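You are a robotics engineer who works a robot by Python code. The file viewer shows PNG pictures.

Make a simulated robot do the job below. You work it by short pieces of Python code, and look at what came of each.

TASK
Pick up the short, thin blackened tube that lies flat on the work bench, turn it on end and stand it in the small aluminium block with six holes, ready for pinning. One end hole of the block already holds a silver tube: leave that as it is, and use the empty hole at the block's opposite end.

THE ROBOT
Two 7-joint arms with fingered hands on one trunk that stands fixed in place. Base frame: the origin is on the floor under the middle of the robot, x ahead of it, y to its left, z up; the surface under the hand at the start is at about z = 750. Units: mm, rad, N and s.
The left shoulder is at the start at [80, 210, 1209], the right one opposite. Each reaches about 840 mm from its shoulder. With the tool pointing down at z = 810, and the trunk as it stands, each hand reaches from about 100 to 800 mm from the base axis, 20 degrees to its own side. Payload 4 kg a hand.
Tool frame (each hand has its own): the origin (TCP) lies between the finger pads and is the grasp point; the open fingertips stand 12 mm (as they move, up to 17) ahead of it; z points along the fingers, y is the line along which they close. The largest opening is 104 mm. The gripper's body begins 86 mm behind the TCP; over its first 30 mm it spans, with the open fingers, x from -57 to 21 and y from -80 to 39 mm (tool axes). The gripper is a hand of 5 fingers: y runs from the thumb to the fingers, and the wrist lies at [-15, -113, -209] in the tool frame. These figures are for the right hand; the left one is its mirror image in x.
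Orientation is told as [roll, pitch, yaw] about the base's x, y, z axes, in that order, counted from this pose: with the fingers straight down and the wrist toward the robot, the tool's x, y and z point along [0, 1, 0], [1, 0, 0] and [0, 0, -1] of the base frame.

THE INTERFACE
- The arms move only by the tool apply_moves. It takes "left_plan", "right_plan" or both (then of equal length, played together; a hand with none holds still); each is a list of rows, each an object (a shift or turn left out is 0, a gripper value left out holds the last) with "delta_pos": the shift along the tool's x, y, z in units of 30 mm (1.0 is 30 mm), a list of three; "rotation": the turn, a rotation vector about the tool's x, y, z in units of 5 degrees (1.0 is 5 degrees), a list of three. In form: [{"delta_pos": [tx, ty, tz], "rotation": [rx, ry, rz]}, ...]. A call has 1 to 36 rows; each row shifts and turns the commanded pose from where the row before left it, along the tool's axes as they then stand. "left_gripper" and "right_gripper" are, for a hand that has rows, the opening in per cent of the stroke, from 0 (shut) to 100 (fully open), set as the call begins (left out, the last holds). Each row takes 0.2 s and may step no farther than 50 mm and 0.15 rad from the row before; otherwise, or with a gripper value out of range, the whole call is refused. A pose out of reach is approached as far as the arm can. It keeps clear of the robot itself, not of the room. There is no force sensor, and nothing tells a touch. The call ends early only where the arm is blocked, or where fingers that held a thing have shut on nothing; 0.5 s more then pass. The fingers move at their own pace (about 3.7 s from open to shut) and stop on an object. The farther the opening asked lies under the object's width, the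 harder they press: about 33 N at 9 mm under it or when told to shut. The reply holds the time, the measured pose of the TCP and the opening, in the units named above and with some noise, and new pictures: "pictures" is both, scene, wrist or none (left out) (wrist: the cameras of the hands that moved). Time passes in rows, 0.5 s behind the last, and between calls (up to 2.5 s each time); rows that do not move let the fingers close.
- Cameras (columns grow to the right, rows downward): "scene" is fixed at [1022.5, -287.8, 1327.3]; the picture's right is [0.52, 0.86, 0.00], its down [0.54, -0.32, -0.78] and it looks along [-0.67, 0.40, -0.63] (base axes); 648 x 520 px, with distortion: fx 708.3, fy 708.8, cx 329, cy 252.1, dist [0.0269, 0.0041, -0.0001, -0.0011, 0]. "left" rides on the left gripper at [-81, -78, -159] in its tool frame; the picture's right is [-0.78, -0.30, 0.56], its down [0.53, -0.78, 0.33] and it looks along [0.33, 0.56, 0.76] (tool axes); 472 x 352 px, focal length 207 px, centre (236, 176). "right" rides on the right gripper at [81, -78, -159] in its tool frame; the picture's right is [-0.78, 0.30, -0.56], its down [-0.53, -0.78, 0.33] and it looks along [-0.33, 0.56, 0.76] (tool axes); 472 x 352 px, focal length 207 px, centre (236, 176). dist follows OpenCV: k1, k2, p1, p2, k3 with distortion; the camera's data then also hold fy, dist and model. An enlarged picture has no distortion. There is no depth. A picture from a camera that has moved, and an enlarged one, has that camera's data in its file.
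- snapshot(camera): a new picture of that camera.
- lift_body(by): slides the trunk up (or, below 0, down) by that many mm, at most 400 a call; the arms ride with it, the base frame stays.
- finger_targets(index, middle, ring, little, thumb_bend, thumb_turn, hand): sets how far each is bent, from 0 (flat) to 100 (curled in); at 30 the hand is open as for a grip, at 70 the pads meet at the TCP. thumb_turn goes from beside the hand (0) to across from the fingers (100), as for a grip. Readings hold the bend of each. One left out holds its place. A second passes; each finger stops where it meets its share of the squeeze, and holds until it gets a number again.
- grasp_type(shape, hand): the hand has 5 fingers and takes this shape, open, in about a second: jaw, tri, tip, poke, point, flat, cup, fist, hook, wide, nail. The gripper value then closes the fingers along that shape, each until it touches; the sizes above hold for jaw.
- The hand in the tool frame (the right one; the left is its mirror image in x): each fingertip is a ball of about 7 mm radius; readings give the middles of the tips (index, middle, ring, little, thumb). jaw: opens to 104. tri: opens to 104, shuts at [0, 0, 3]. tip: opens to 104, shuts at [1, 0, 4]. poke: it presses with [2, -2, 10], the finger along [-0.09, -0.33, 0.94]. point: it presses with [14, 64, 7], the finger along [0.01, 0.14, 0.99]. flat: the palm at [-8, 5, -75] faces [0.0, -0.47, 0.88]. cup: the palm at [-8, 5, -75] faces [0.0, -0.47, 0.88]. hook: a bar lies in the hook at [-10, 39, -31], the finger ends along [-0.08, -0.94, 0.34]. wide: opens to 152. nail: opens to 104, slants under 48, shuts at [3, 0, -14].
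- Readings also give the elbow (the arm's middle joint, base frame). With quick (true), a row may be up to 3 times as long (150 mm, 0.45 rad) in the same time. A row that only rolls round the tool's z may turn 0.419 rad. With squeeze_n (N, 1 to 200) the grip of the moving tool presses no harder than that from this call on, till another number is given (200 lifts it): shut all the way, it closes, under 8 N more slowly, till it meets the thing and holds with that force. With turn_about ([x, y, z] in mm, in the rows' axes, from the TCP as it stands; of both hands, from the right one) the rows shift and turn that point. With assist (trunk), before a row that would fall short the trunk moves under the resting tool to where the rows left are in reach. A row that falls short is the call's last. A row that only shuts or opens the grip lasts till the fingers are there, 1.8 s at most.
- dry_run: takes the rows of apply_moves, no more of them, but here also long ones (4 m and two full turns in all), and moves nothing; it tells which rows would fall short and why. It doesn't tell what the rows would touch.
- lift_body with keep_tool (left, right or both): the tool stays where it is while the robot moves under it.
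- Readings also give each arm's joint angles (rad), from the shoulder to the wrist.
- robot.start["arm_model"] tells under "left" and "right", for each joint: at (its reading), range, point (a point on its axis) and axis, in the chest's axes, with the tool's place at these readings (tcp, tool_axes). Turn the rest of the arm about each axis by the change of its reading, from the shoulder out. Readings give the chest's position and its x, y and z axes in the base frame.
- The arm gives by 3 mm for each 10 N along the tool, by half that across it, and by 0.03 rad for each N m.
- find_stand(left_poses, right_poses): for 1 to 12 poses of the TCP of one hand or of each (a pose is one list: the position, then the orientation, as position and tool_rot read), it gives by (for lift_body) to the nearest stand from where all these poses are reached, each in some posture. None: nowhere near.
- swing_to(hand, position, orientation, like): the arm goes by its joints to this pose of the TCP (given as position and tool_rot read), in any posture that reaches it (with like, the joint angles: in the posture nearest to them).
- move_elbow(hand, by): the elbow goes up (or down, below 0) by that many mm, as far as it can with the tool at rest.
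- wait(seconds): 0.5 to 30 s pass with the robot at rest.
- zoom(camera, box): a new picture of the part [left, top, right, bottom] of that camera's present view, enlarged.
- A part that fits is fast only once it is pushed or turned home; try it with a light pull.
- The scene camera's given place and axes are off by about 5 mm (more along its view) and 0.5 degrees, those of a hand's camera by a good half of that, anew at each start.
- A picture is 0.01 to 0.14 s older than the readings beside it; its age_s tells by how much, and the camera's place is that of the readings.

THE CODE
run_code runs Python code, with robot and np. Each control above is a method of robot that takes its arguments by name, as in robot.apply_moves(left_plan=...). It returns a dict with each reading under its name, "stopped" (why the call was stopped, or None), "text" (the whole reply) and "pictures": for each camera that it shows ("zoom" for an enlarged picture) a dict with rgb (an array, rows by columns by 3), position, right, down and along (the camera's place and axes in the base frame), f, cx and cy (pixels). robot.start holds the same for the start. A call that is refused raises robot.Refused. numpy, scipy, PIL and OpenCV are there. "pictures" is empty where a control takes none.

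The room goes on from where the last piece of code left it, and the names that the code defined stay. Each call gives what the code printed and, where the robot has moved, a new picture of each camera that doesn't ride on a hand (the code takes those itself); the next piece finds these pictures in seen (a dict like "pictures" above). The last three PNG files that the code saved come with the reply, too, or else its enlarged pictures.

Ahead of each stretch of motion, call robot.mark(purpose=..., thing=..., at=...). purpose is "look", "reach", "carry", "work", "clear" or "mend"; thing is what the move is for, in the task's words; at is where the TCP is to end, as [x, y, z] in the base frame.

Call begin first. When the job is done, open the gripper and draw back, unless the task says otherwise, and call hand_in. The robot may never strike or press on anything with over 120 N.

Request:
begin()

```text
The code runs in /workdir/runs/start0.
time: 0.0
left_position: [447.2, 195.2, 998.1]
left_tool_rot: [0.001, 0.001, -0.001]
left_finger_gap: 103.9
left_shape: jaw
left_bend: [30.0, 30.0, 30.0, 30.0, 30.0, 97.0]
left_fingertips: [[-5.9, 57.8, 3.3], [11.7, 59.9, 3.9], [27.8, 59.4, 0.3], [43.0, 57.6, -19.5], [-0.2, -58.8, 2.5]]
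left_joint angles: [0.003, 0.497, 0.0, 2.145, 0.002, -1.997, -0.002]
left_elbow: [206.7, 207.2, 934.2]
right_position: [435.3, -223.3, 951.8]
right_tool_rot: [0.0, 0.001, 0.0]
right_finger_gap: 103.5
right_shape: jaw
right_bend: [30.0, 30.0, 30.0, 30.0, 30.0, 97.0]
right_fingertips: [[5.8, 58.0, 3.0], [-11.4, 59.2, 3.2], [-27.5, 59.2, -0.1], [-43.5, 56.3, -18.7], [-0.2, -59.1, 2.2]]
right_joint angles: [0.131, 0.295, -0.014, 2.169, 0.077, -1.82, -0.073]
right_elbow: [147.7, -218.5, 917.3]
trunk travel left (down, up): [-584.0, 256.0]
chest position: [2.5, -0.1, 1208.9]
chest axes: [[1.0, 0.0, -0.0021], [0.0, 1.0, 0.0001], [0.0021, -0.0001, 1.0]]
at 0 s; pictures: scene
```

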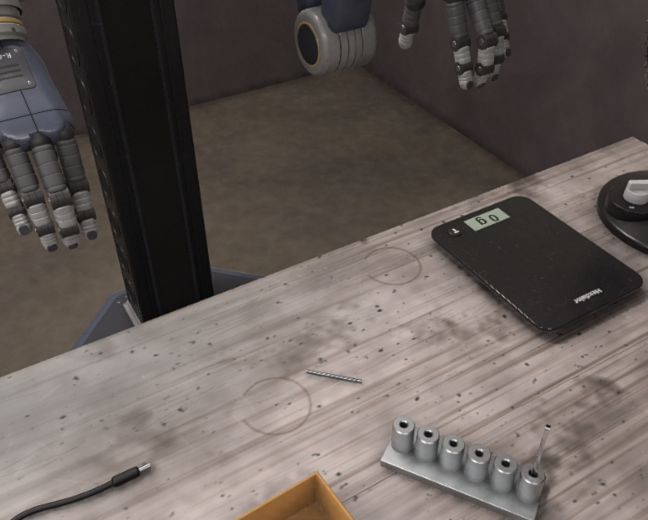

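```python
import numpy as np
from PIL import Image
print(robot.start.keys())
print(robot.start['arm_model'])
def save(p,name):
    Image.fromarray(np.asarray(p['rgb']).astype(np.uint8)).save(name)
def info(p):
    return {k:v for k,v in p.items() if k!='rgb'}
z1=robot.zoom(camera='scene',box=[280,335,388,422])['pictures']['zoom'];save(z1,'z1.png');print(info(z1))
z2=robot.zoom(camera='scene',box=[370,370,570,520])['pictures']['zoom'];save(z2,'z2.png');print(info(z2))
print(info(robot.start['pictures']['scene']))
```

```text
dict_keys(['stopped', 'text', 'time', 'left_position', 'left_tool_rot', 'left_finger_gap', 'left_shape', 'left_bend', 'left_fingertips', 'left_joint angles', 'left_elbow', 'right_position', 'right_tool_rot', 'right_finger_gap', 'right_shape', 'right_bend', 'right_fingertips', 'right_joint angles', 'right_elbow', 'trunk travel left (down, up)', 'chest position', 'chest axes', 'pictures', 'arm_model'])
{'left': {'at': [0.00367, 0.49777, -0.00087, 2.14501, 0.00227, -1.99578, -0.00122], 'range': [[-1.8675, 1.8675], [-1.15192, 2.16421], [-2.56563, 2.56563], [0.03491, 2.56563], [-2.86234, 2.86234], [-2.00713, 2.00713], [-3.00197, 3.00197]], 'point': [[77.3, 210.1, 70.2], [77.5, 210.1, 0.2], [120.6, 210.2, -78.7], [203.7, 210.5, -272.6], [231.9, 210.6, -178.7], [329.1, 210.8, 0.6], [371.4, 210.8, -55.2]], 'axis': [[-0.0021, 0.0001, 1.0], [0.0036, -1.0, 0.0001], [-0.4792, -0.0017, 0.8777], [0.0029, -1.0, -0.0003], [-0.4767, -0.0011, -0.8791], [0.001, -1.0, 0.0007], [-0.6043, 0.0, 0.7967]], 'slides': [False, False, False, False, False, False, False], 'tcp': [443.2, 195.8, -208.2], 'tool_axes': [[-0.0001, 1.0, 0.0], [1.0, 0.0001, 0.0032], [0.0032, 0.0, -1.0]]}, 'right': {'at': [0.13125, 0.29514, -0.01449, 2.16944, 0.07627, -1.8202, -0.07261], 'range': [[-1.8675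, 1.8675], [-1.15192, 2.16421], [-2.56563, 2.56563], [0.03491, 2.56563], [-2.86234, 2.86234], [-2.00713, 2.00713], [-3.00197, 3.00197]], 'point': [[77.3, -209.9, 70.3], [77.5, -209.9, 0.3], [103.6, -213.4, -85.8], [145.6, -219.2, -292.4], [189.7, -224.0, -205.0], [316.4, -238.3, -45.7], [358.7, -238.3, -101.5]], 'axis': [[0.0021, -0.0001, -1.0], [-0.1309, -0.9914, -0.0002], [0.2904, -0.0381, -0.9561], [-0.1172, -0.9931, 0.004], [0.6209, -0.0701, 0.7807], [-0.0579, -0.9974, -0.0436], [0.6042, -0.0002, -0.7968]], 'slides': [False, False, False, False, False, False, False], 'tcp': [430.5, -223.4, -254.6], 'tool_axes': [[0.0, 1.0, -0.0003], [1.0, 0.0, 0.003], [0.003, -0.0003, -1.0]]}}
{'position': array([1022.5, -287.8, 1327.3]), 'right': array([0.5152, 0.8571, 0.    ]), 'down': array([ 0.5374, -0.3231, -0.779 ]), 'along': array([-0.6676,  0.4014, -0.627 ]), 'f': 4240.4, 'cx': 293.9, 'cy': -495.5, 'age_s': 0.097}
{'position': array([1022.5, -287.8, 1327.3]), 'right': array([0.5152, 0.8571, 0.    ]), 'down': array([ 0.5374, -0.3231, -0.779 ]), 'along': array([-0.6676,  0.4014, -0.627 ]), 'f': 2302.4, 'cx': -133.2, 'cy': -351.9, 'age_s': 0.097}
{'position': array([1022.5, -287.8, 1327.3]), 'right': array([0.5152, 0.8571, 0.    ]), 'down': array([ 0.5374, -0.3231, -0.779 ]), 'along': array([-0.6676,  0.4014, -0.627 ]), 'f': 708.3, 'cx': 329.0, 'cy': 252.1, 'fy': 708.8, 'dist': array([ 0.0269,  0.0041, -0.0001, -0.0011,  0.    ]), 'model': 'radial', 'age_s': 0.097}
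at 0 s; pictures: z1.png, z2.png
```

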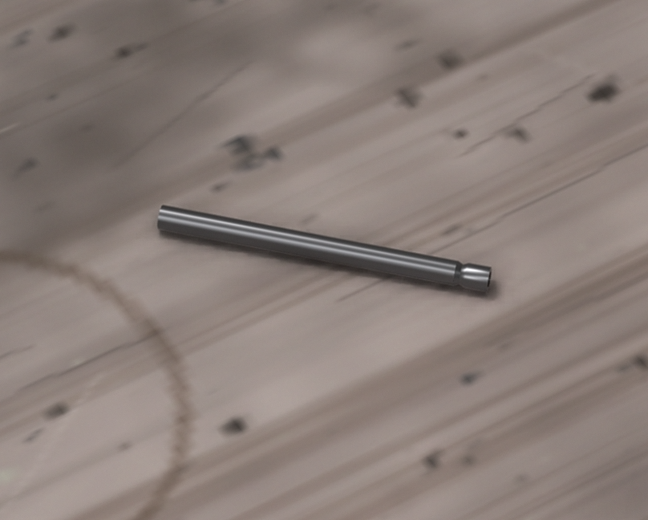

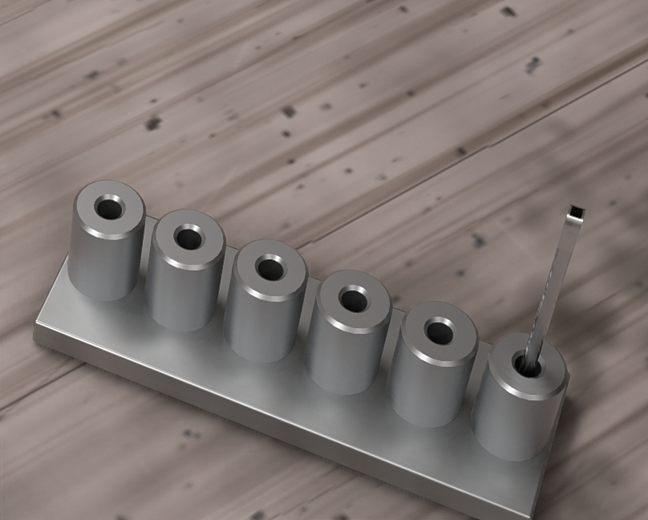

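```python
def ray(p,u,v):
    d=np.array(p['along'])+np.array(p['right'])*(u-p['cx'])/p['f']+np.array(p['down'])*(v-p['cy'])/p.get('fy',p['f'])
    return np.array(p['position'],float),d/np.linalg.norm(d)
def onz(p,u,v,z):
    o,d=ray(p,u,v);return o+d*(z-o[2])/d[2]
def proj(p,X):
    d=np.array(X,float)-p['position'];zz=d@p['along']
    return np.array([p['cx']+p['f']*(d@p['right'])/zz,p['cy']+p.get('fy',p['f'])*(d@p['down'])/zz])
np.set_printoptions(precision=2,suppress=True)
a=onz(z1,160,219,752.5);b=onz(z1,490,279,752.5);print(a,b,np.linalg.norm(a-b))
for z in (780,790,800):
    print(z,onz(z2,109,207,z),onz(z2,527,362,z))
print(onz(z2,34,342,750))
L=robot.snapshot(camera='left')['pictures']['left'];R=robot.snapshot(camera='right')['pictures']['right']
print(info(L),info(R))
for p,n in((L,'L.png'),(R,'R.png')):
    Image.fromarray(p['rgb']).resize((944,704),Image.LANCZOS).save(n)
```

```text
[572.73 -45.3  752.5 ] [614.82  -2.36 752.5 ] 60.13022005900322
780 [698.62 -10.74 780.  ] [799.91  56.88 780.  ]
790 [704.54 -15.8  790.  ] [803.98  50.58 790.  ]
800 [710.45 -20.87 800.  ] [808.05  44.28 800.  ]
[708.84 -42.44 750.  ]
{'position': array([ 369.1,  114. , 1157.2]), 'right': array([-0.29, -0.78, -0.56]), 'down': array([-0.78,  0.53, -0.33]), 'along': array([ 0.56,  0.33, -0.76]), 'f': 207.1, 'cx': 236.0, 'cy': 176.0, 'age_s': 0.048} {'position': array([ 355.8, -142.9, 1110.5]), 'right': array([ 0.3 , -0.78,  0.56]), 'down': array([-0.78, -0.54, -0.33]), 'along': array([ 0.55, -0.33, -0.76]), 'f': 207.1, 'cx': 236.0, 'cy': 176.0, 'age_s': 0.042}
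at 0 s; pictures: L.png, R.png
```

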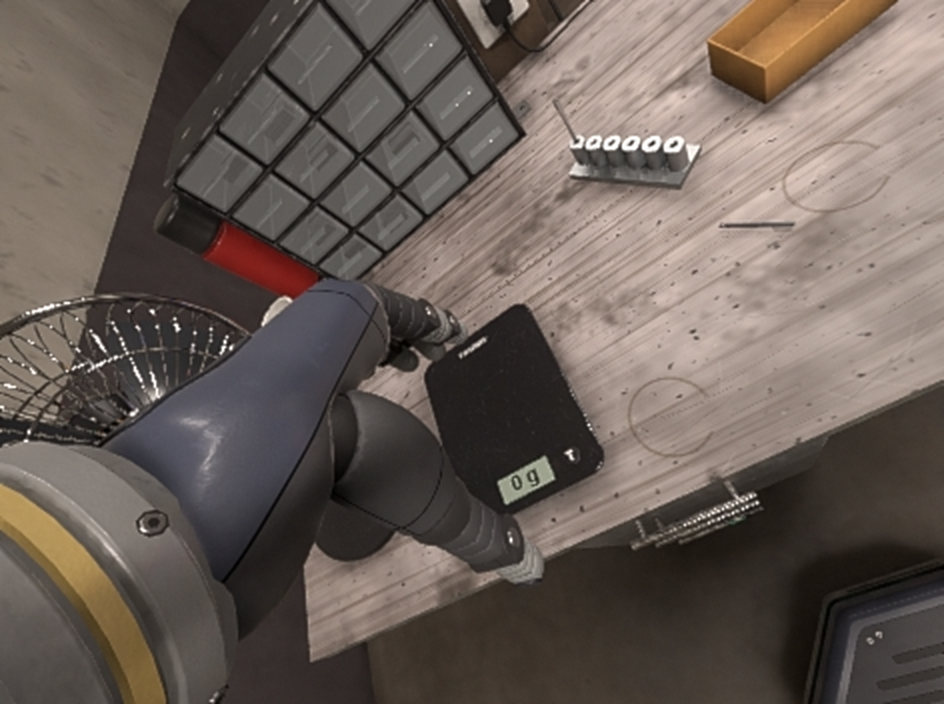

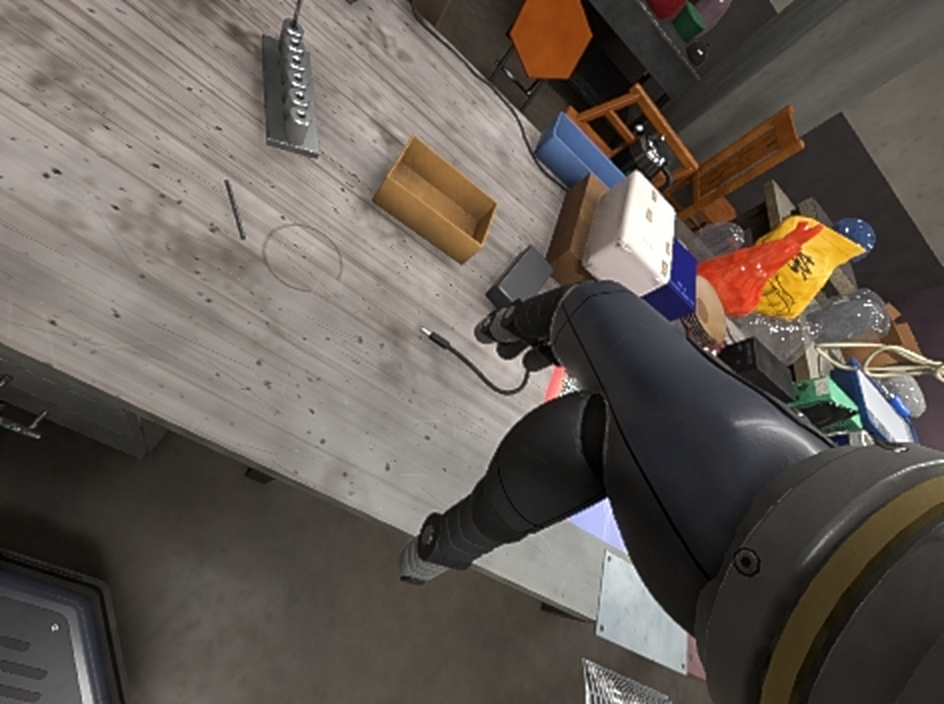

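```python
def zoom(cam,box,name=None):
    p=robot.zoom(camera=cam,box=[int(round(x)) for x in box])['pictures']['zoom']
    if name: save(p,name)
    return p
zl=zoom('left',[270,40,360,107],'zl.png')
zr=zoom('right',[100,0,210,82],'zr.png')
zs=zoom('scene',[370,395,478,481],'zs.png')
print(info(zl),info(zr),zl['rgb'].shape)
```

```text
{'position': array([ 369.1,  114. , 1157.2]), 'right': array([-0.29, -0.78, -0.56]), 'down': array([-0.78,  0.53, -0.33]), 'along': array([ 0.56,  0.33, -0.76]), 'f': 1086.2, 'cx': -178.3, 'cy': 713.6, 'age_s': 0.048} {'position': array([ 355.8, -142.9, 1110.5]), 'right': array([ 0.3 , -0.78,  0.56]), 'down': array([-0.78, -0.54, -0.33]), 'along': array([ 0.55, -0.33, -0.76]), 'f': 888.7, 'cx': 583.6, 'cy': 755.2, 'age_s': 0.042} (352, 472, 3)
at 0 s; pictures: zl.png, zr.png, zs.png
```

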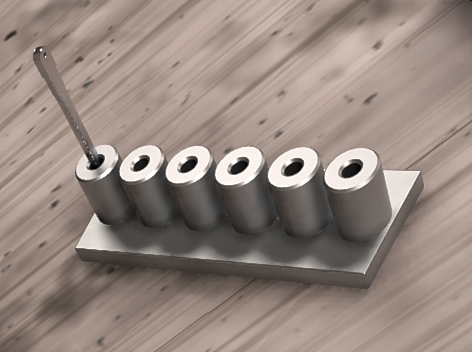

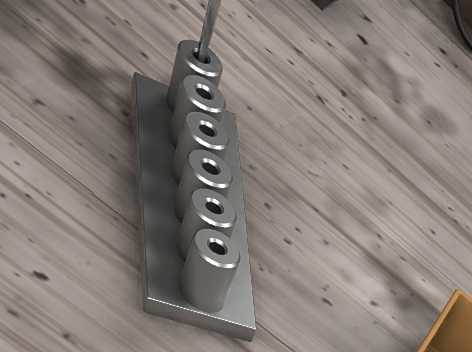

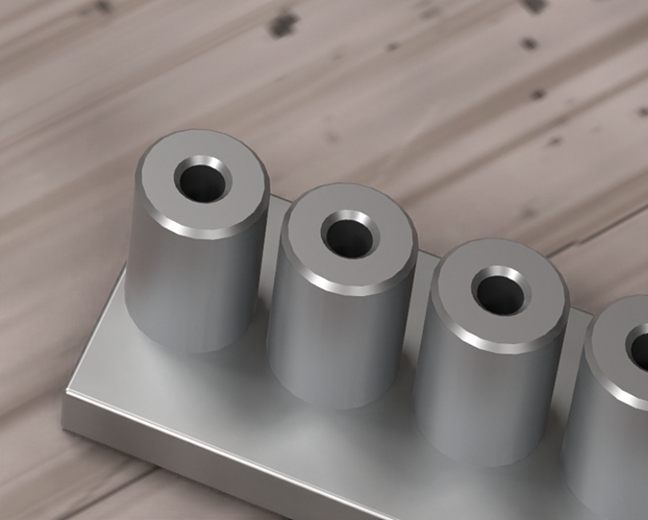

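```python
tl=zoom('left',[340,83,419,142],'tl.png')
tr=zoom('right',[78,75,157,134],'tr.png')
ss=zoom('scene',[480,415,588,501],'ss.png')
```

```text
at 0 s; pictures: tl.png, tr.png, ss.png
```

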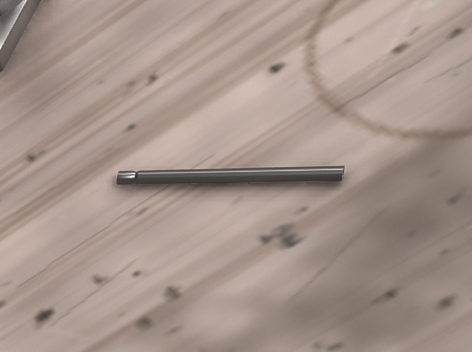

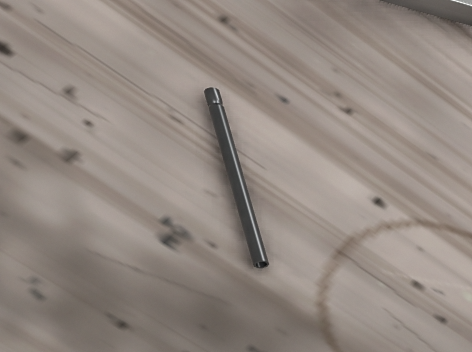

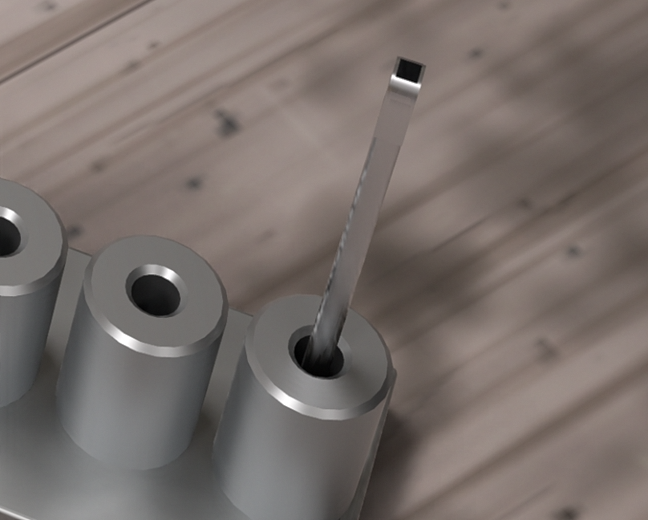

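```python
def tri(obs):
    A=np.zeros((3,3));b=np.zeros(3);rs=[]
    for p,u,v in obs:
        o,d=ray(p,u,v);M=np.eye(3)-np.outer(d,d);A+=M;b+=M@o;rs.append((o,M))
    X=np.linalg.solve(A,b)
    return X,[np.round(M@(o-X),1) for o,M in rs]
F={
'plain':[(z1,161,219),(tl,344,173),(tr,261.5,264)],
'groove':[(z1,489.5,279),(tl,117,177.5),(tr,211,90.5)],
'h1':[(zs,203,179),(zl,351,168),(zr,217,246.5)],
'h2':[(zs,350,234),(zl,294,166),(zr,214,206)],
'h3':[(zs,501,290),(zl,240,165),(zr,211,167)],
'h6':[(ss,320,351),(zl,96,161),(zr,201,56)],
'c_top':[(zs,65,390),(zl,422,171),(zr,256,329)],
'c2_top':[(zl,365,274),(zr,146,297)],
'c2_bot':[(zl,367,289),(zr,143,311)],
'c_bot':[(zs,62,428),(zr,252,341)],
'spot':[(z1,233,427),(tl,277,68),(tr,379,202)],
'spot2':[(z1,603,91),(tl,44,316),(tr,4,48)],
'spot3':[(z1,460,133),(tl,131,323),(tr,88,123)],
}
for k,o in F.items(): print(k,*tri(o))
print(zl['right'].tolist())
```

```text
plain [576.88 -49.68 754.44] [array([-1. ,  2.9,  2. ]), array([ 1.5,  2.7, -0.3]), array([-0.5, -5.6, -1.7])]
groove [618.87  -7.28 754.5 ] [array([-1.1,  2.8,  2.2]), array([1.5, 2.8, 0.1]), array([-0.3, -5.6, -2.3])]
h1 [707.58 -20.43 791.29] [array([-0.9,  3.1,  2.1]), array([1.4, 2.5, 0.4]), array([-0.4, -5.6, -2.5])]
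h2 [727.37  -7.51 791.32] [array([-0.8,  3.3,  2.2]), array([1.1, 2.2, 0.4]), array([-0.3, -5.5, -2.6])]
h3 [747.17   5.59 791.21] [array([-0.8,  3.4,  2.3]), array([0.9, 2.2, 0.3]), array([-0.1, -5.6, -2.6])]
h6 [806.85  45.23 791.12] [array([-0.9,  3.2,  2.4]), array([0.9, 2.2, 0.6]), array([ 0. , -5.4, -3. ])]
c_top [711.15 -47.01 761.31] [array([-0.8,  3.2,  1.8]), array([1.3, 2.4, 0.1]), array([-0.5, -5.6, -1.9])]
c2_top [695.15  -7.69 748.52] [array([ 0.7, -0.1,  0.6]), array([-0.7,  0.1, -0.6])]
c2_bot [696.44  -7.36 737.94] [array([ 0.7, -0.1,  0.6]), array([-0.7,  0.1, -0.6])]
c_bot [710.73 -48.77 753.14] [array([0.5, 4.3, 1.6]), array([-0.5, -4.3, -1.6])]
spot [621.86 -61.05 752.29] [array([-1. ,  2.7,  1.8]), array([ 1.6,  2.8, -0.2]), array([-0.6, -5.5, -1.6])]
spot2 [591.15  35.43 752.53] [array([-1.3,  3.1,  2.8]), array([1., 3., 0.]), array([ 0.3, -6.1, -2.8])]
spot3 [582.31  12.2  745.5 ] [array([-2.5,  1.8,  2.9]), array([-3.6,  6.7, -3.3]), array([ 6.1, -8.5,  0.5])]
[-0.2944, -0.7764, -0.5574]
at 0 s; pictures: none, as the robot has not moved
```

```python
from scipy.spatial.transform import Rotation as Rot, Slerp
R0=np.array([[0,1,0],[1,0,0],[0,0,-1]],float).T
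def Rof(rpy): return Rot.from_euler('xyz',rpy).as_matrix()@R0
def rpyof(R): return Rot.from_matrix(R@R0.T).as_euler('xyz')
def pose(r,h='right'): return np.array(r[h+'_position'],float),Rof(r[h+'_tool_rot'])
def rows_from(poses):
    out=[]
    for (p0,Ra),(p1,Rb) in zip(poses[:-1],poses[1:]):
        out.append({'delta_pos':(Ra.T@(p1-p0)/30).tolist(),'rotation':(Rot.from_matrix(Ra.T@Rb).as_rotvec()/np.radians(5)).tolist()})
    return out
def lin(A,B,n,ease=False):
    rv=Rot.from_matrix(A[1].T@B[1]).as_rotvec();o=[]
    for i in range(1,n+1):
        s=i/n
        if ease: s=0.5*s+0.5*(3*s*s-2*s**3)
        o.append((A[0]+(B[0]-A[0])*s,A[1]@Rot.from_rotvec(rv*s).as_matrix()))
    return o
cur=pose(robot.start)
Rg=Rof([0,0,np.radians(-44.6)])
def Rup(th):
    th=np.radians(th);z=np.array([np.cos(th),np.sin(th),0]);x=np.array([0,0,1.]);return np.array([x,np.cross(z,x),z]).T
for th in (35,45,60):
    P=[cur,(np.array([605,-18,810.]),Rg),(np.array([605,-18,742.]),Rg),(np.array([605,-18,830.]),Rg),(np.array([660,-14,870.]),lin((cur[0],Rg),(cur[0],Rup(th)),2)[0][1]),(np.array([717,-9,860.]),Rup(th)),(np.array([717,-9,812.]),Rup(th))]
    r=robot.dry_run(right_plan=rows_from(P));print(th,r['text'])
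print(r.keys())
```

```text
35 every row is in reach
right fingertips at the last pose, as now bent (base frame): [[751.0, -55.0, 819.0], [752.0, -55.0, 802.0], [749.0, -58.0, 785.0], [732.0, -67.0, 770.0], [683.0, 40.0, 813.0]]
45 every row is in reach
right fingertips at the last pose, as now bent (base frame): [[758.0, -48.0, 819.0], [760.0, -48.0, 802.0], [757.0, -51.0, 785.0], [742.0, -63.0, 770.0], [675.0, 34.0, 813.0]]
60 every row is in reach
right fingertips at the last pose, as now bent (base frame): [[767.0, -36.0, 819.0], [768.0, -35.0, 802.0], [766.0, -39.0, 785.0], [755.0, -54.0, 770.0], [665.0, 22.0, 813.0]]
dict_keys(['stopped', 'text', 'every row is in reach', 'right fingertips at the last pose, as now bent (base frame)', 'pictures'])
at 0 s; pictures: scene
```

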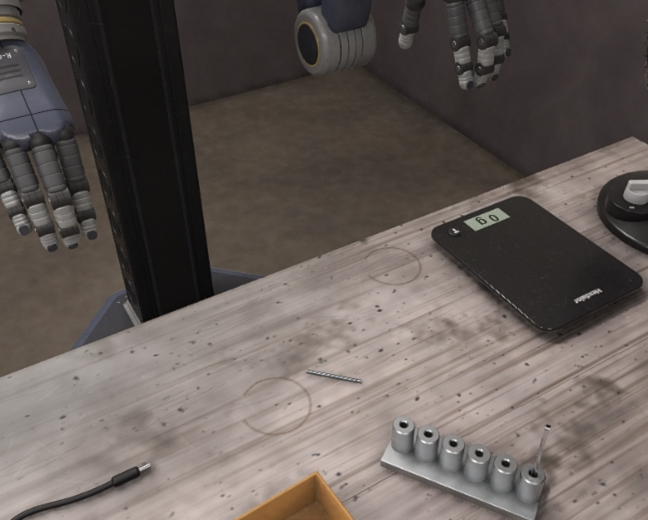

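```python
import cv2
RES=0.4;X0,X1,Y0,Y1=440,880,-220,200
gx,gy=np.meshgrid(np.arange(X0,X1,RES),np.arange(Y0,Y1,RES))
def projN(p,X):
    d=X-np.array(p['position']);M=np.linalg.inv(np.array([p['right'],p['down'],p['along']]).T);c=d@M.T
    return p['cx']+p['f']*c[...,0]/c[...,2],p['cy']+p['f']*c[...,1]/c[...,2],c[...,2]
def tiles(cam,n=3):
    W,H=(648,520) if cam=='scene' else (472,352)
    return [zoom(cam,[i*W/n,j*H/n,(i+1)*W/n,(j+1)*H/n]) for i in range(n) for j in range(n)]
def ortho(T,z=750):
    G=np.stack([gx,gy,np.full_like(gx,z)],-1);img=np.zeros(gx.shape,np.float32);m=np.zeros(gx.shape,bool)
    for p in T:
        u,v,w=projN(p,G);g=cv2.cvtColor(p['rgb'],cv2.COLOR_RGB2GRAY).astype(np.float32);H,W=g.shape
        g=g/(cv2.GaussianBlur(g,(0,0),15)+5)
        ok=(u>=0)&(u<=W-1)&(v>=0)&(v<=H-1)&(w>0)
        im=cv2.remap(g,u.astype(np.float32),v.astype(np.float32),cv2.INTER_LINEAR)
        img[ok]=im[ok];m|=ok
    img[~m]=0.96
    return img,cv2.morphologyEx(m.astype(np.uint8),cv2.MORPH_CLOSE,np.ones((7,7),np.uint8))>0
V={}
for cam,k in (('scene','S'),('left','L0'),('right','R0')):
    T=tiles(cam,3 if cam=='scene' else 4);V[k]=dict(cam=cam,T=T,o=ortho(T))
    print(k,set(tuple(t['position']) for t in T))
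Image.fromarray(np.clip(np.hstack([V[k]['o'][0] for k in V])*150,0,255).astype(np.uint8)).resize((1650,525)).save('o.png')
```

```text
S {(np.float64(1022.5), np.float64(-287.8), np.float64(1327.3))}
L0 {(np.float64(369.1), np.float64(114.0), np.float64(1157.2))}
R0 {(np.float64(355.8), np.float64(-142.9), np.float64(1110.5))}
at 0 s; pictures: o.png
```

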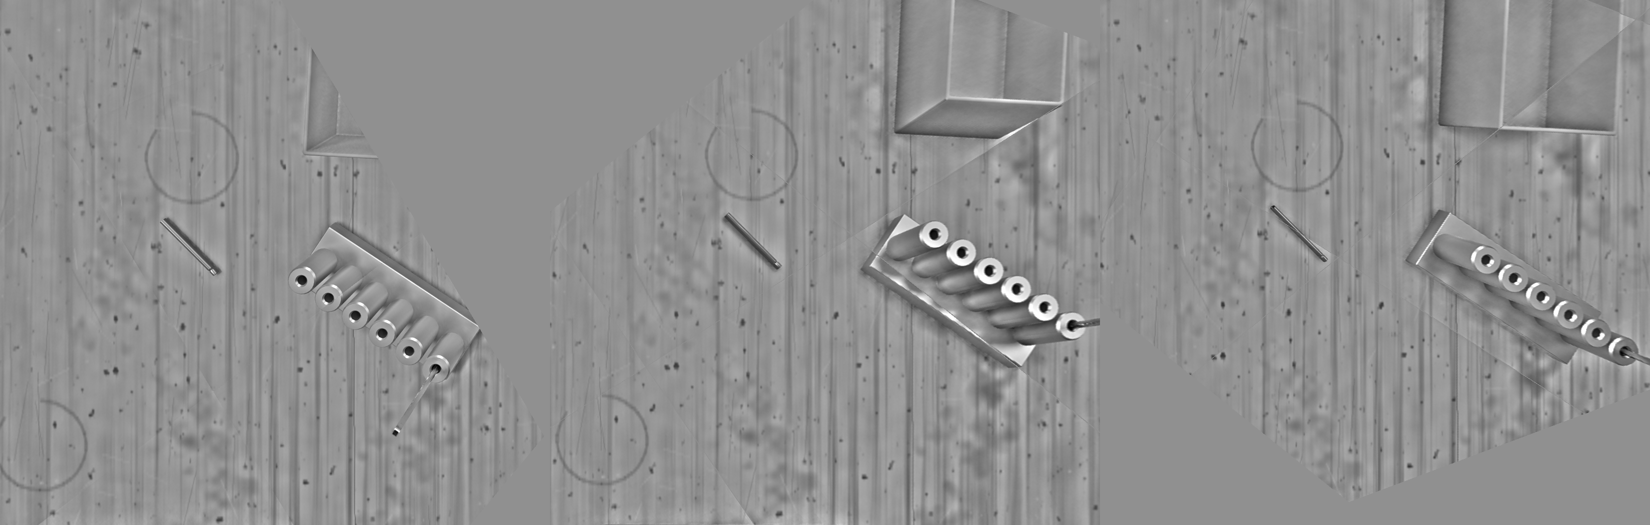

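```python
from scipy.optimize import least_squares
def match(ka,kb,h=30,s=45):
    A,ma=V[ka]['o'];B,mb=V[kb]['o'];out=[]
    A=cv2.GaussianBlur(A,(0,0),1)-cv2.GaussianBlur(A,(0,0),8);B=cv2.GaussianBlur(B,(0,0),1)-cv2.GaussianBlur(B,(0,0),8)
    for i in range(h+s,A.shape[0]-h-s,45):
        for j in range(h+s,A.shape[1]-h-s,45):
            if not ma[i-h:i+h+1,j-h:j+h+1].all(): continue
            if np.hypot(gx[i,j]-595,gy[i,j]+25)<48: continue
            c=cv2.matchTemplate(B[i-h-s:i+h+s+1,j-h-s:j+h+s+1],A[i-h:i+h+1,j-h:j+h+1],cv2.TM_CCOEFF_NORMED)
            a,b=np.unravel_index(c.argmax(),c.shape)
            if c[a,b]<0.85 or min(a,b)<1 or max(a,b)>2*s-1: continue
            cy_=c[a-1,b]-2*c[a,b]+c[a+1,b];cx_=c[a,b-1]-2*c[a,b]+c[a,b+1]
            if cy_>-0.015: continue
            da=0.5*(c[a-1,b]-c[a+1,b])/cy_;db=0.5*(c[a,b-1]-c[a,b+1])/cx_
            out.append([gx[i,j],gy[i,j],750,gx[i,j]+(b+db-s)*RES,gy[i,j]+(a+da-s)*RES,750])
    return np.array(out)
M={('S','L0'):match('S','L0'),('S','R0'):match('S','R0'),('L0','R0'):match('L0','R0')}
print({k:len(v) for k,v in M.items()})
def camR(p): return np.array([p['right'],p['down'],p['along']]).T
CI={'scene':0,'left':6,'right':12}
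def corr(x,k):
    v=V[k];p=v['T'][0];e=x[CI[v['cam']]:CI[v['cam']]+6].copy();i=19+6*list(V).index(k)
    if v['cam']!='scene' and i+6<=len(x): e=e+x[i:i+6]
    C=camR(p);return np.array(p['position']),np.array(p['position'])+C@e[:3],Rot.from_rotvec(C@e[3:]).as_matrix()
def cray(x,k,p,u,v):
    o0,o,Q=corr(x,k);return o,Q@ray(p,u,v)[1]
def ctri(x,obs):
    A=np.zeros((3,3));b=np.zeros(3);rs=[]
    for k,p,u,v in obs:
        o,d=cray(x,k,p,u,v);Mm=np.eye(3)-np.outer(d,d);A+=Mm;b+=Mm@o;rs.append((o,Mm))
    X=np.linalg.solve(A,b);return X,np.concatenate([Mm@(o-X) for o,Mm in rs])
FF={n:[(k,)+o for k,o in zip(('S','L0','R0'),F[n])] for n in ('h1','h2','h3','h6','plain','groove')}
def res(x,extra=None):
    r=[x[0:3]/4,x[3:6]/0.007,x[6:9]/2.2,x[9:12]/0.004,x[12:15]/2.2,x[15:18]/0.004,[(x[18])/4]]
    r.append((x[19:].reshape(-1,6)/np.array([.4,.4,.4,.001,.001,.001])).ravel())
    for (ka,kb),m in M.items():
        P=[]
        for k,G in ((ka,m[:,:3]),(kb,m[:,3:])):
            o0,o,Q=corr(x,k);d=(G-o0)@Q.T;P.append(o+d*((750+x[18]-o[2])/d[:,2:3]))
        e=(P[0]-P[1])[:,:2].ravel()/0.2;r.append(np.sign(e)*np.sqrt(4*np.log1p(e*e/4)))
    for n,o in FF.items(): r.append(ctri(x,o)[1]/0.4)
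    if extra: r.append(extra(x))
    return np.concatenate(r)
def solve(x0=None,extra=None):
    x=np.zeros(19+6*len(V))
    if x0 is not None: x[:len(x0)]=x0
    s=least_squares(res,x,kwargs=dict(extra=extra),x_scale='jac');cov=np.linalg.inv(s.jac.T@s.jac)
    for c,i in CI.items(): print(c,s.x[i:i+3],np.degrees(s.x[i+3:i+6]))
    print('z',750+s.x[18],np.sqrt(cov[18,18]),'rms',np.sqrt(np.mean(s.fun**2)))
    for n,o in FF.items(): X,e=ctri(s.x,o);print(n,X,np.abs(e).max().round(2))
    return s.x
xs=solve()
```

```text
{('S', 'L0'): 128, ('S', 'R0'): 128, ('L0', 'R0'): 135}
scene [-2.95  4.41  0.62] [-0.21  0.1  -0.07]
left [ 2.68 -0.76 -0.61] [-0.03  0.04  0.03]
right [-1.62 -3.08 -2.71] [ 0.    0.03 -0.07]
z 749.1875706296686 2.189248086379294 rms 0.45639726256427177
h1 [709.76 -21.39 788.76] 0.2
h2 [729.52  -8.45 788.87] 0.37
h3 [749.28   4.68 788.83] 0.43
h6 [808.86  44.39 788.91] 0.26
plain [578.91 -50.61 750.88] 0.31
groove [620.89  -8.09 751.27] 0.1
at 0 s; pictures: none, as the robot has not moved
```

```python
Pp=ctri(xs,FF['plain'])[0];Pg=ctri(xs,FF['groove'])[0]
t=(Pg-Pp);t[2]=0;t/=np.linalg.norm(t)
Rg=Rof([0,0,np.arctan2(t[1],t[0])-np.pi/2])
G=Pg-t*(14+3);hov=np.array([G[0],G[1],785.])
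robot.mark(purpose='reach',thing='blackened tube',at=[G[0],G[1],745.])
r=robot.grasp_type(shape='nail',hand='right');print(r['right_fingertips'],r['right_bend'])
cmd=pose(r)
def show(r):
    print('stopped',r['stopped'],'t',r['time'])
    for k in ('position','tool_rot','finger_gap','bend','fingertips','joint angles','elbow'): print(k,r['right_'+k])
def go(path,**kw):
    global cmd,last
    last=robot.apply_moves(right_plan=rows_from([cmd]+path),**kw);cmd=path[-1];show(last);print('cmd',cmd[0],np.round(rpyof(cmd[1]),3).tolist());return last
r=go(lin(cmd,(hov,Rg),15,True),right_gripper=16)
T=tiles('right',4);V['R1']=dict(cam='right',T=T,o=ortho(T));r1=r
R=robot.snapshot(camera='right')['pictures']['right'];Image.fromarray(R['rgb']).resize((944,704),Image.LANCZOS).save('R.png')
def zat(cam,X,w,name=None):
    p=robot.snapshot(camera=cam)['pictures'][cam];u,v=proj(p,X);H,W=p['rgb'].shape[:2];h=w*H/W
    u=np.clip(u,w/2,W-w/2);v=np.clip(v,h/2,H-h/2)
    return zoom(cam,[u-w/2,v-h/2,u+w/2,v+h/2],name)
a1=zat('scene',hov+[0,0,10],162,'a1.png');a2=zat('left',hov+[0,0,10],100,'a2.png')
```

```text
[[0.6, 57.7, 3.1], [-8.6, -4.1, -42.1], [-24.8, -8.3, -51.2], [-35.6, -9.3, -56.7], [-0.2, -59.1, 2.2]] [31.0, 90.0, 92.0, 93.0, 30.0, 97.0]
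stopped None t 4.4
position [607.7, -18.8, 786.7]
tool_rot [-0.004, -0.003, -0.778]
finger_gap 16.1
bend [73.0, 93.0, 95.0, 96.0, 50.0, 100.0]
fingertips [[3.0, 14.4, -13.3], [-8.8, -4.2, -46.2], [-24.7, -7.7, -54.7], [-35.7, -7.6, -61.8], [3.9, -15.7, -15.8]]
joint angles [-0.471, 0.826, -0.183, 0.707, -0.51, -1.41, 1.436]
elbow [265.7, -121.3, 994.0]
cmd [608.94 -20.19 785.  ] [0.0, 0.0, -0.779]
at 4 s; pictures: scene, R.png, a1.png, a2.png
```

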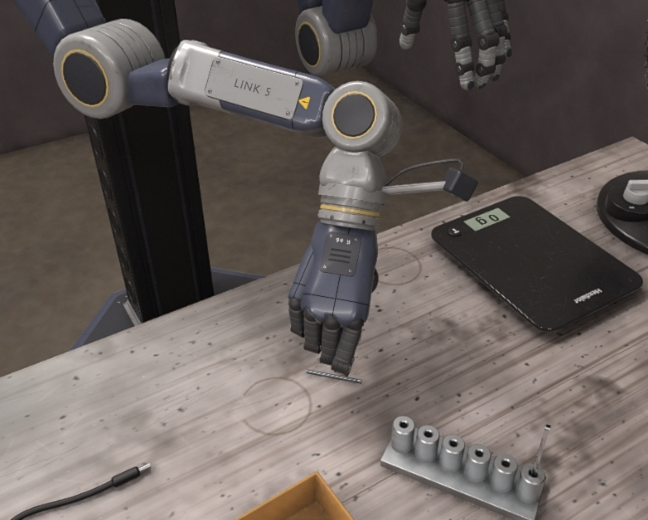

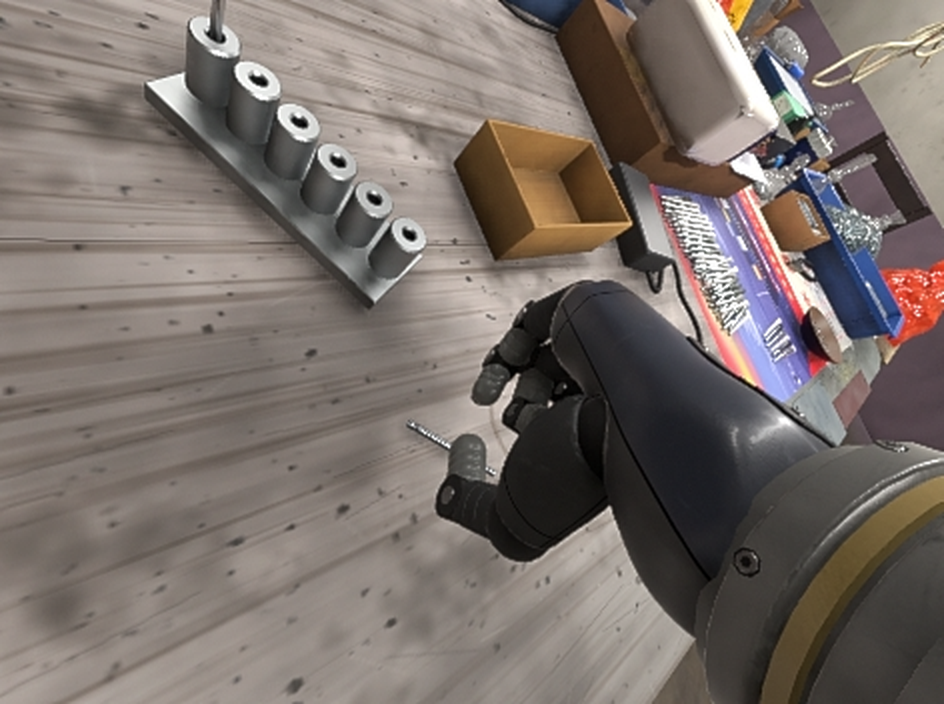

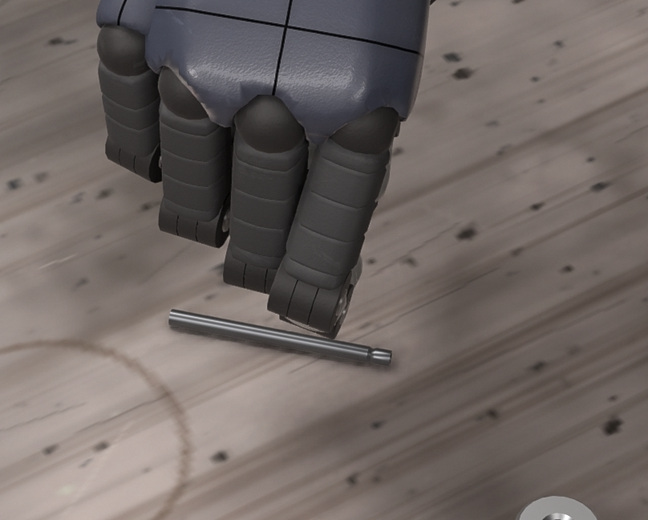

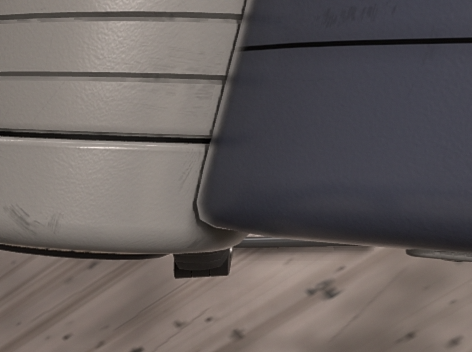

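```python
b1=zoom('right',[190,175,279,241]);b2=zoom('right',[150,85,229,144])
def save2(p,n,k=2): Image.fromarray(p['rgb']).resize((p['rgb'].shape[1]*k,p['rgb'].shape[0]*k),Image.LANCZOS).save(n)
save2(b1,'b1.png');save2(b2,'b2.png')
M[('S','R1')]=match('S','R1');M[('R0','R1')]=match('R0','R1');print({k:len(v) for k,v in M.items()})
xs=solve(xs)
print(info(b1),V['R1']['T'][0]['position'])
```

```text
{('S', 'L0'): 128, ('S', 'R0'): 128, ('L0', 'R0'): 135, ('S', 'R1'): 54, ('R0', 'R1'): 76}
scene [-6.48  5.61 -1.8 ] [-0.2   0.21  0.02]
left [ 3.83 -0.64 -1.57] [0.06 0.09 0.13]
right [-0.58 -0.7  -3.23] [-0.08  0.2  -0.04]
z 747.9027576605392 1.5692014929435298 rms 0.5002985696852634
h1 [709.69 -24.   787.6 ] 0.2
h2 [729.55 -11.07 787.72] 0.38
h3 [749.41   2.05 787.67] 0.42
h6 [809.3   41.75 787.76] 0.26
plain [578.29 -52.98 749.6 ] 0.32
groove [620.53 -10.43 749.99] 0.1
{'position': array([609.2,  93.4, 943.5]), 'right': array([-0.33, -0.76,  0.56]), 'down': array([-0.93,  0.16, -0.33]), 'along': array([ 0.16, -0.63, -0.76]), 'f': 1098.4, 'cx': 244.0, 'cy': 6.3, 'age_s': 0.057} [609.2  93.4 943.5]
at 4 s; pictures: b1.png, b2.png
```

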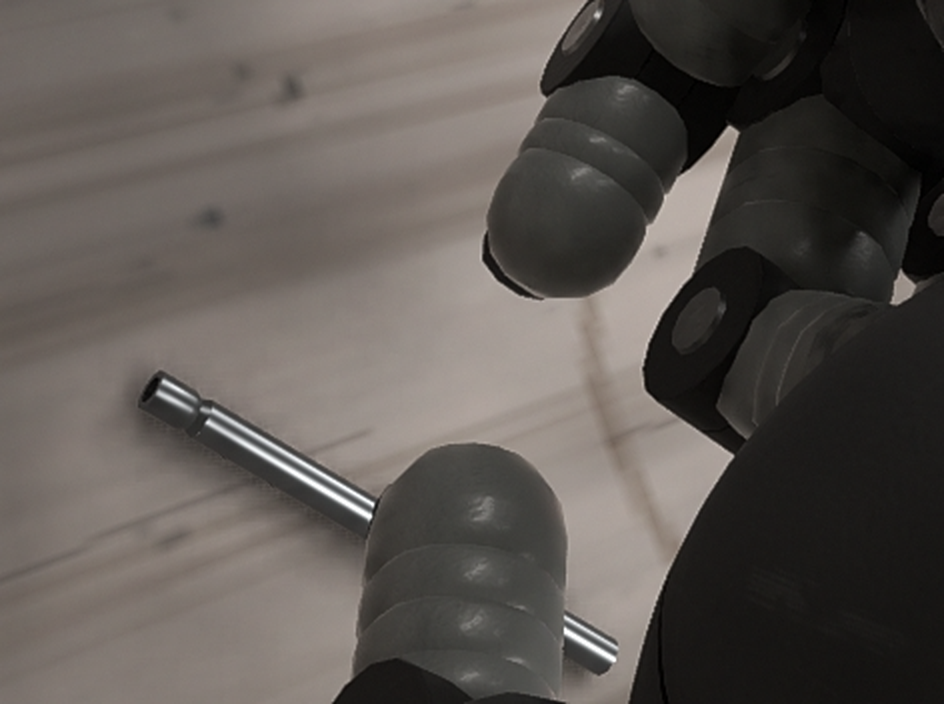

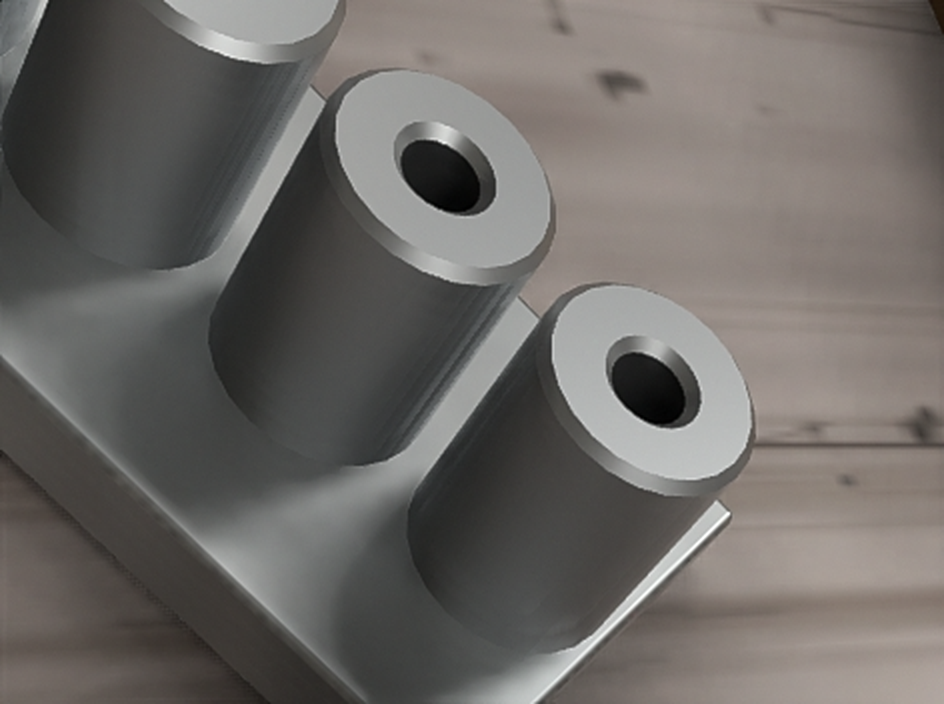

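```python
FF['groove'].append(('R1',b1,150/2,389/2));FF['plain'].append(('R1',b1,609/2,658/2))
FF['h1'].append(('R1',b2,653.5/2,381/2));FF['h2'].append(('R1',b2,444.5/2,168/2))
p1,Rr1=pose(r1)
tips=[('R1',b1,283,109.5,p1+Rr1@np.array(r1['right_fingertips'][0])),('R1',b1,235,267.5,p1+Rr1@np.array(r1['right_fingertips'][4]))]
def extra(x):
    o_=[]
    for k,p,u,v,X in tips:
        o,d=cray(x,k,p,u,v);o_.append((np.eye(3)-np.outer(d,d))@(X-o)/0.6)
    return np.concatenate(o_)
print(extra(xs)*0.6)
xs=solve(xs,extra);print(extra(xs)*0.6,xs[19:].reshape(-1,6)*[1,1,1,1000,1000,1000])
for n in ('plain','groove'): print(n,Rr1.T@(ctri(xs,FF[n])[0]-p1))
sn=robot.snapshot(camera='right');print(sn['text'])
```

```text
[-0.53  0.01 -0.05  0.14 -0.16  0.1 ]
scene [-6.55  5.63 -1.61] [-0.2   0.2   0.01]
left [ 4.08 -0.6  -1.63] [0.05 0.09 0.12]
right [-0.49 -0.52 -3.12] [-0.07  0.2  -0.05]
z 747.8437169344506 0.8726273252708813 rms 0.5001325659682856
h1 [709.52 -24.13 787.58] 0.2
h2 [729.43 -11.11 787.58] 0.45
h3 [749.24   1.96 787.61] 0.42
h6 [809.11  41.66 787.7 ] 0.26
plain [577.94 -53.21 749.87] 0.46
groove [620.3  -10.61 750.03] 0.12
[-0.37  0.06 -0.08  0.29 -0.11  0.06] [[ 0.    0.    0.   -0.    0.   -0.  ]
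 [ 0.13 -0.02 -0.05  0.06  0.09  0.13]
 [-0.05 -0.11  0.14 -0.06 -1.79  1.11]
 [ 0.03  0.09 -0.24 -0.02  2.01 -1.16]]
plain [-45.25   2.84  37.02]
groove [14.83  3.12 36.63]
taken
at 4 s; pictures: none, as the robot has not moved
```

```python
def tool_ray(k,p,u,v,ps):
    o,d=cray(xs,k,p,u,v);return ps[1].T@(o-ps[0]),ps[1].T@d
for uv,xx in (((505,280),3),((484,258),7),((530,297),-1),((376,503),8)):
    o,d=tool_ray('R1',b1,uv[0]/2,uv[1]/2,(p1,Rr1));print(uv,o+d*(xx-o[0])/d[0])
Pp=ctri(xs,FF['plain'])[0];Pg=ctri(xs,FF['groove'])[0]
t=(Pg-Pp);t[2]=0;t/=np.linalg.norm(t);print(np.arctan2(t[1],t[0])-np.pi/2)
G=Pg-t*13-Rg@np.array([3.45,-0.65,0]);G[2]=747.0
off=cmd[0]-p1;print(G,off)
robot.mark(purpose='reach',thing='blackened tube',at=[G[0],G[1],742.])
r=go(lin(cmd,(G+off,Rg),5,True));r2=r
c1=zoom('right',[190,175,279,241]);save2(c1,'c1.png')
T=tiles('right',4);V['R2']=dict(cam='right',T=T,o=ortho(T))
a1=zat('scene',G+[0,0,10],130,'a1.png');a2=zat('left',G+[0,0,10],80,'a2.png')
```

```text
(505, 280) [ 3.   10.74 -5.78]
(484, 258) [ 7.    9.89 -8.48]
(530, 297) [-1.   11.85 -3.71]
(376, 503) [  8.   -13.76  -6.75]
-0.7826725843298532
[609.17 -22.73 747.  ] [ 1.24 -1.39 -1.7 ]
stopped None t 6.4
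position [610.3, -25.0, 747.3]
tool_rot [0.002, 0.002, -0.777]
finger_gap 16.1
bend [73.0, 93.0, 95.0, 96.0, 50.0, 100.0]
fingertips [[3.0, 14.4, -13.3], [-8.8, -4.2, -46.2], [-24.7, -7.7, -54.7], [-35.7, -7.6, -61.8], [3.9, -15.7, -15.8]]
joint angles [-0.468, 0.822, -0.187, 0.585, -0.518, -1.299, 1.499]
elbow [268.5, -117.6, 988.3]
cmd [610.42 -24.12 745.3 ] [0.0, 0.0, -0.779]
at 6 s; pictures: scene, c1.png, a1.png, a2.png
```

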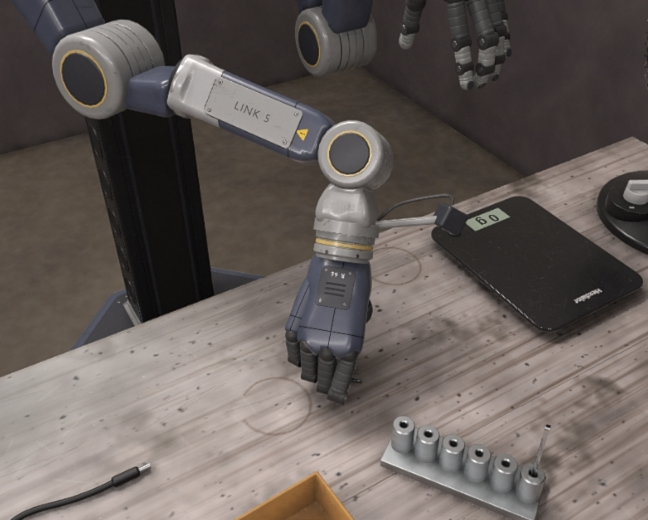

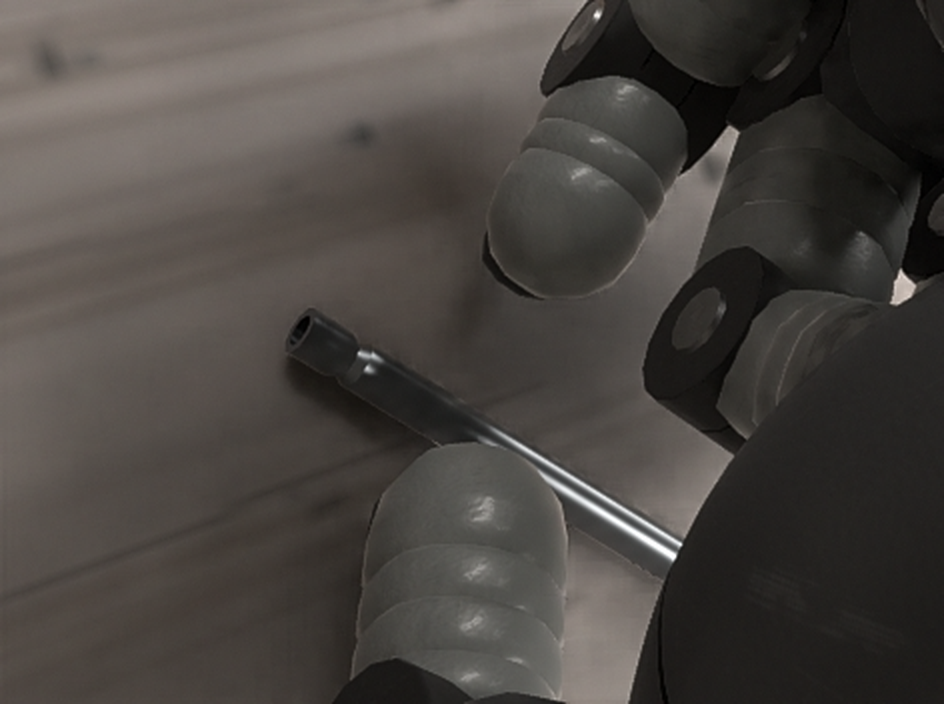

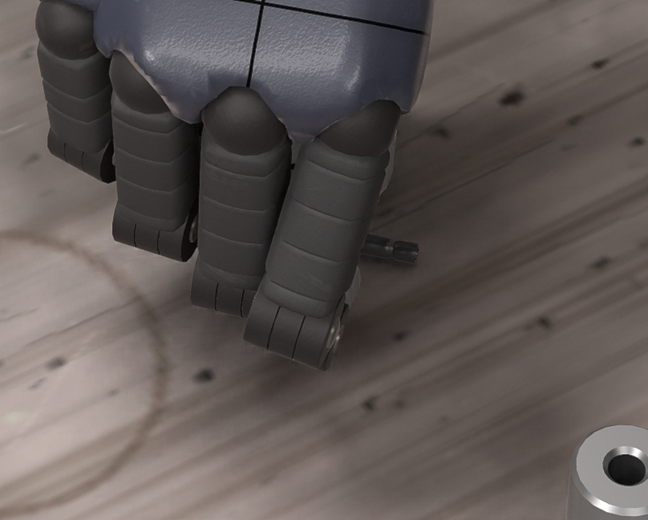

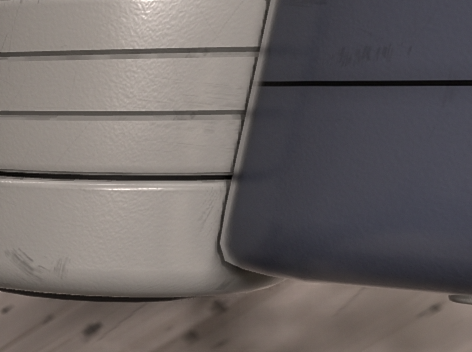

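```python
M[('S','R2')]=match('S','R2');M[('R1','R2')]=match('R1','R2');print({k:len(v) for k,v in M.items()})
FF['groove'].append(('R2',c1,299/2,331/2))
xs=solve(xs,extra);print(xs[19:].reshape(-1,6)*[1,1,1,1000,1000,1000])
def truepose(k,r):
    # tool pose including the fitted per-view error
    p,R=pose(r);x0=xs.copy();x0[19:]=0
    _,oa,Qa=corr(x0,k);_,ob,Qb=corr(xs,k);D=Qb@Qa.T
    return ob+D@(p-oa),D@R
for k,r_ in (('R1',r1),('R2',r2)):
    for pp in (pose(r_),truepose(k,r_)):
        print(k,pp[0],[pp[1].T@(ctri(xs,FF[n])[0]-pp[0]) for n in ('plain','groove')])
    pp=pose(r_);print('cam in tool',pp[1].T@(V[k]['T'][0]['position']-pp[0]))
```

```text
{('S', 'L0'): 128, ('S', 'R0'): 128, ('L0', 'R0'): 135, ('S', 'R1'): 54, ('R0', 'R1'): 76, ('S', 'R2'): 41, ('R1', 'R2'): 121}
scene [-6.42  5.8  -1.73] [-0.2   0.18 -0.01]
left [ 4.29 -0.59 -1.72] [0.04 0.08 0.1 ]
right [-0.16 -0.44 -3.19] [-0.04  0.16 -0.05]
z 747.6821000711453 0.8459943543738508 rms 1.1635568317051557
h1 [709.55 -24.18 787.42] 0.2
h2 [729.45 -11.15 787.43] 0.45
h3 [749.25   1.93 787.46] 0.42
h6 [809.12  41.67 787.54] 0.25
plain [577.95 -53.34 749.71] 0.46
groove [620.25 -10.7  749.88] 0.15
[[-0.    0.   -0.   -0.    0.    0.  ]
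 [ 0.14 -0.02 -0.06  0.04  0.09  0.11]
 [-0.2  -0.03  0.35 -0.27 -1.41  0.85]
 [-0.28  0.08 -0.03 -0.22  2.39 -1.41]
 [ 0.47 -0.07 -0.42  0.44 -0.8   0.5 ]]
R1 [607.7 -18.8 786.7] [array([-45.34,   2.94,  37.18]), array([14.72,  3.15, 36.77])]
R1 [607.5  -18.93 786.82] [array([-45.  ,   2.95,  37.42]), array([15.06,  3.18, 36.85])]
cam in tool [  80.35  -77.21 -157.35]
R2 [610.3 -25.  747.3] [array([-42.88,  -3.2 ,  -2.49]), array([17.18, -2.93, -2.54])]
R2 [610.28 -24.99 747.83] [array([-42.87,  -3.19,  -2.01]), array([17.19, -2.91, -1.99])]
cam in tool [  80.39  -79.2  -157.98]
at 6 s; pictures: none, as the robot has not moved
```

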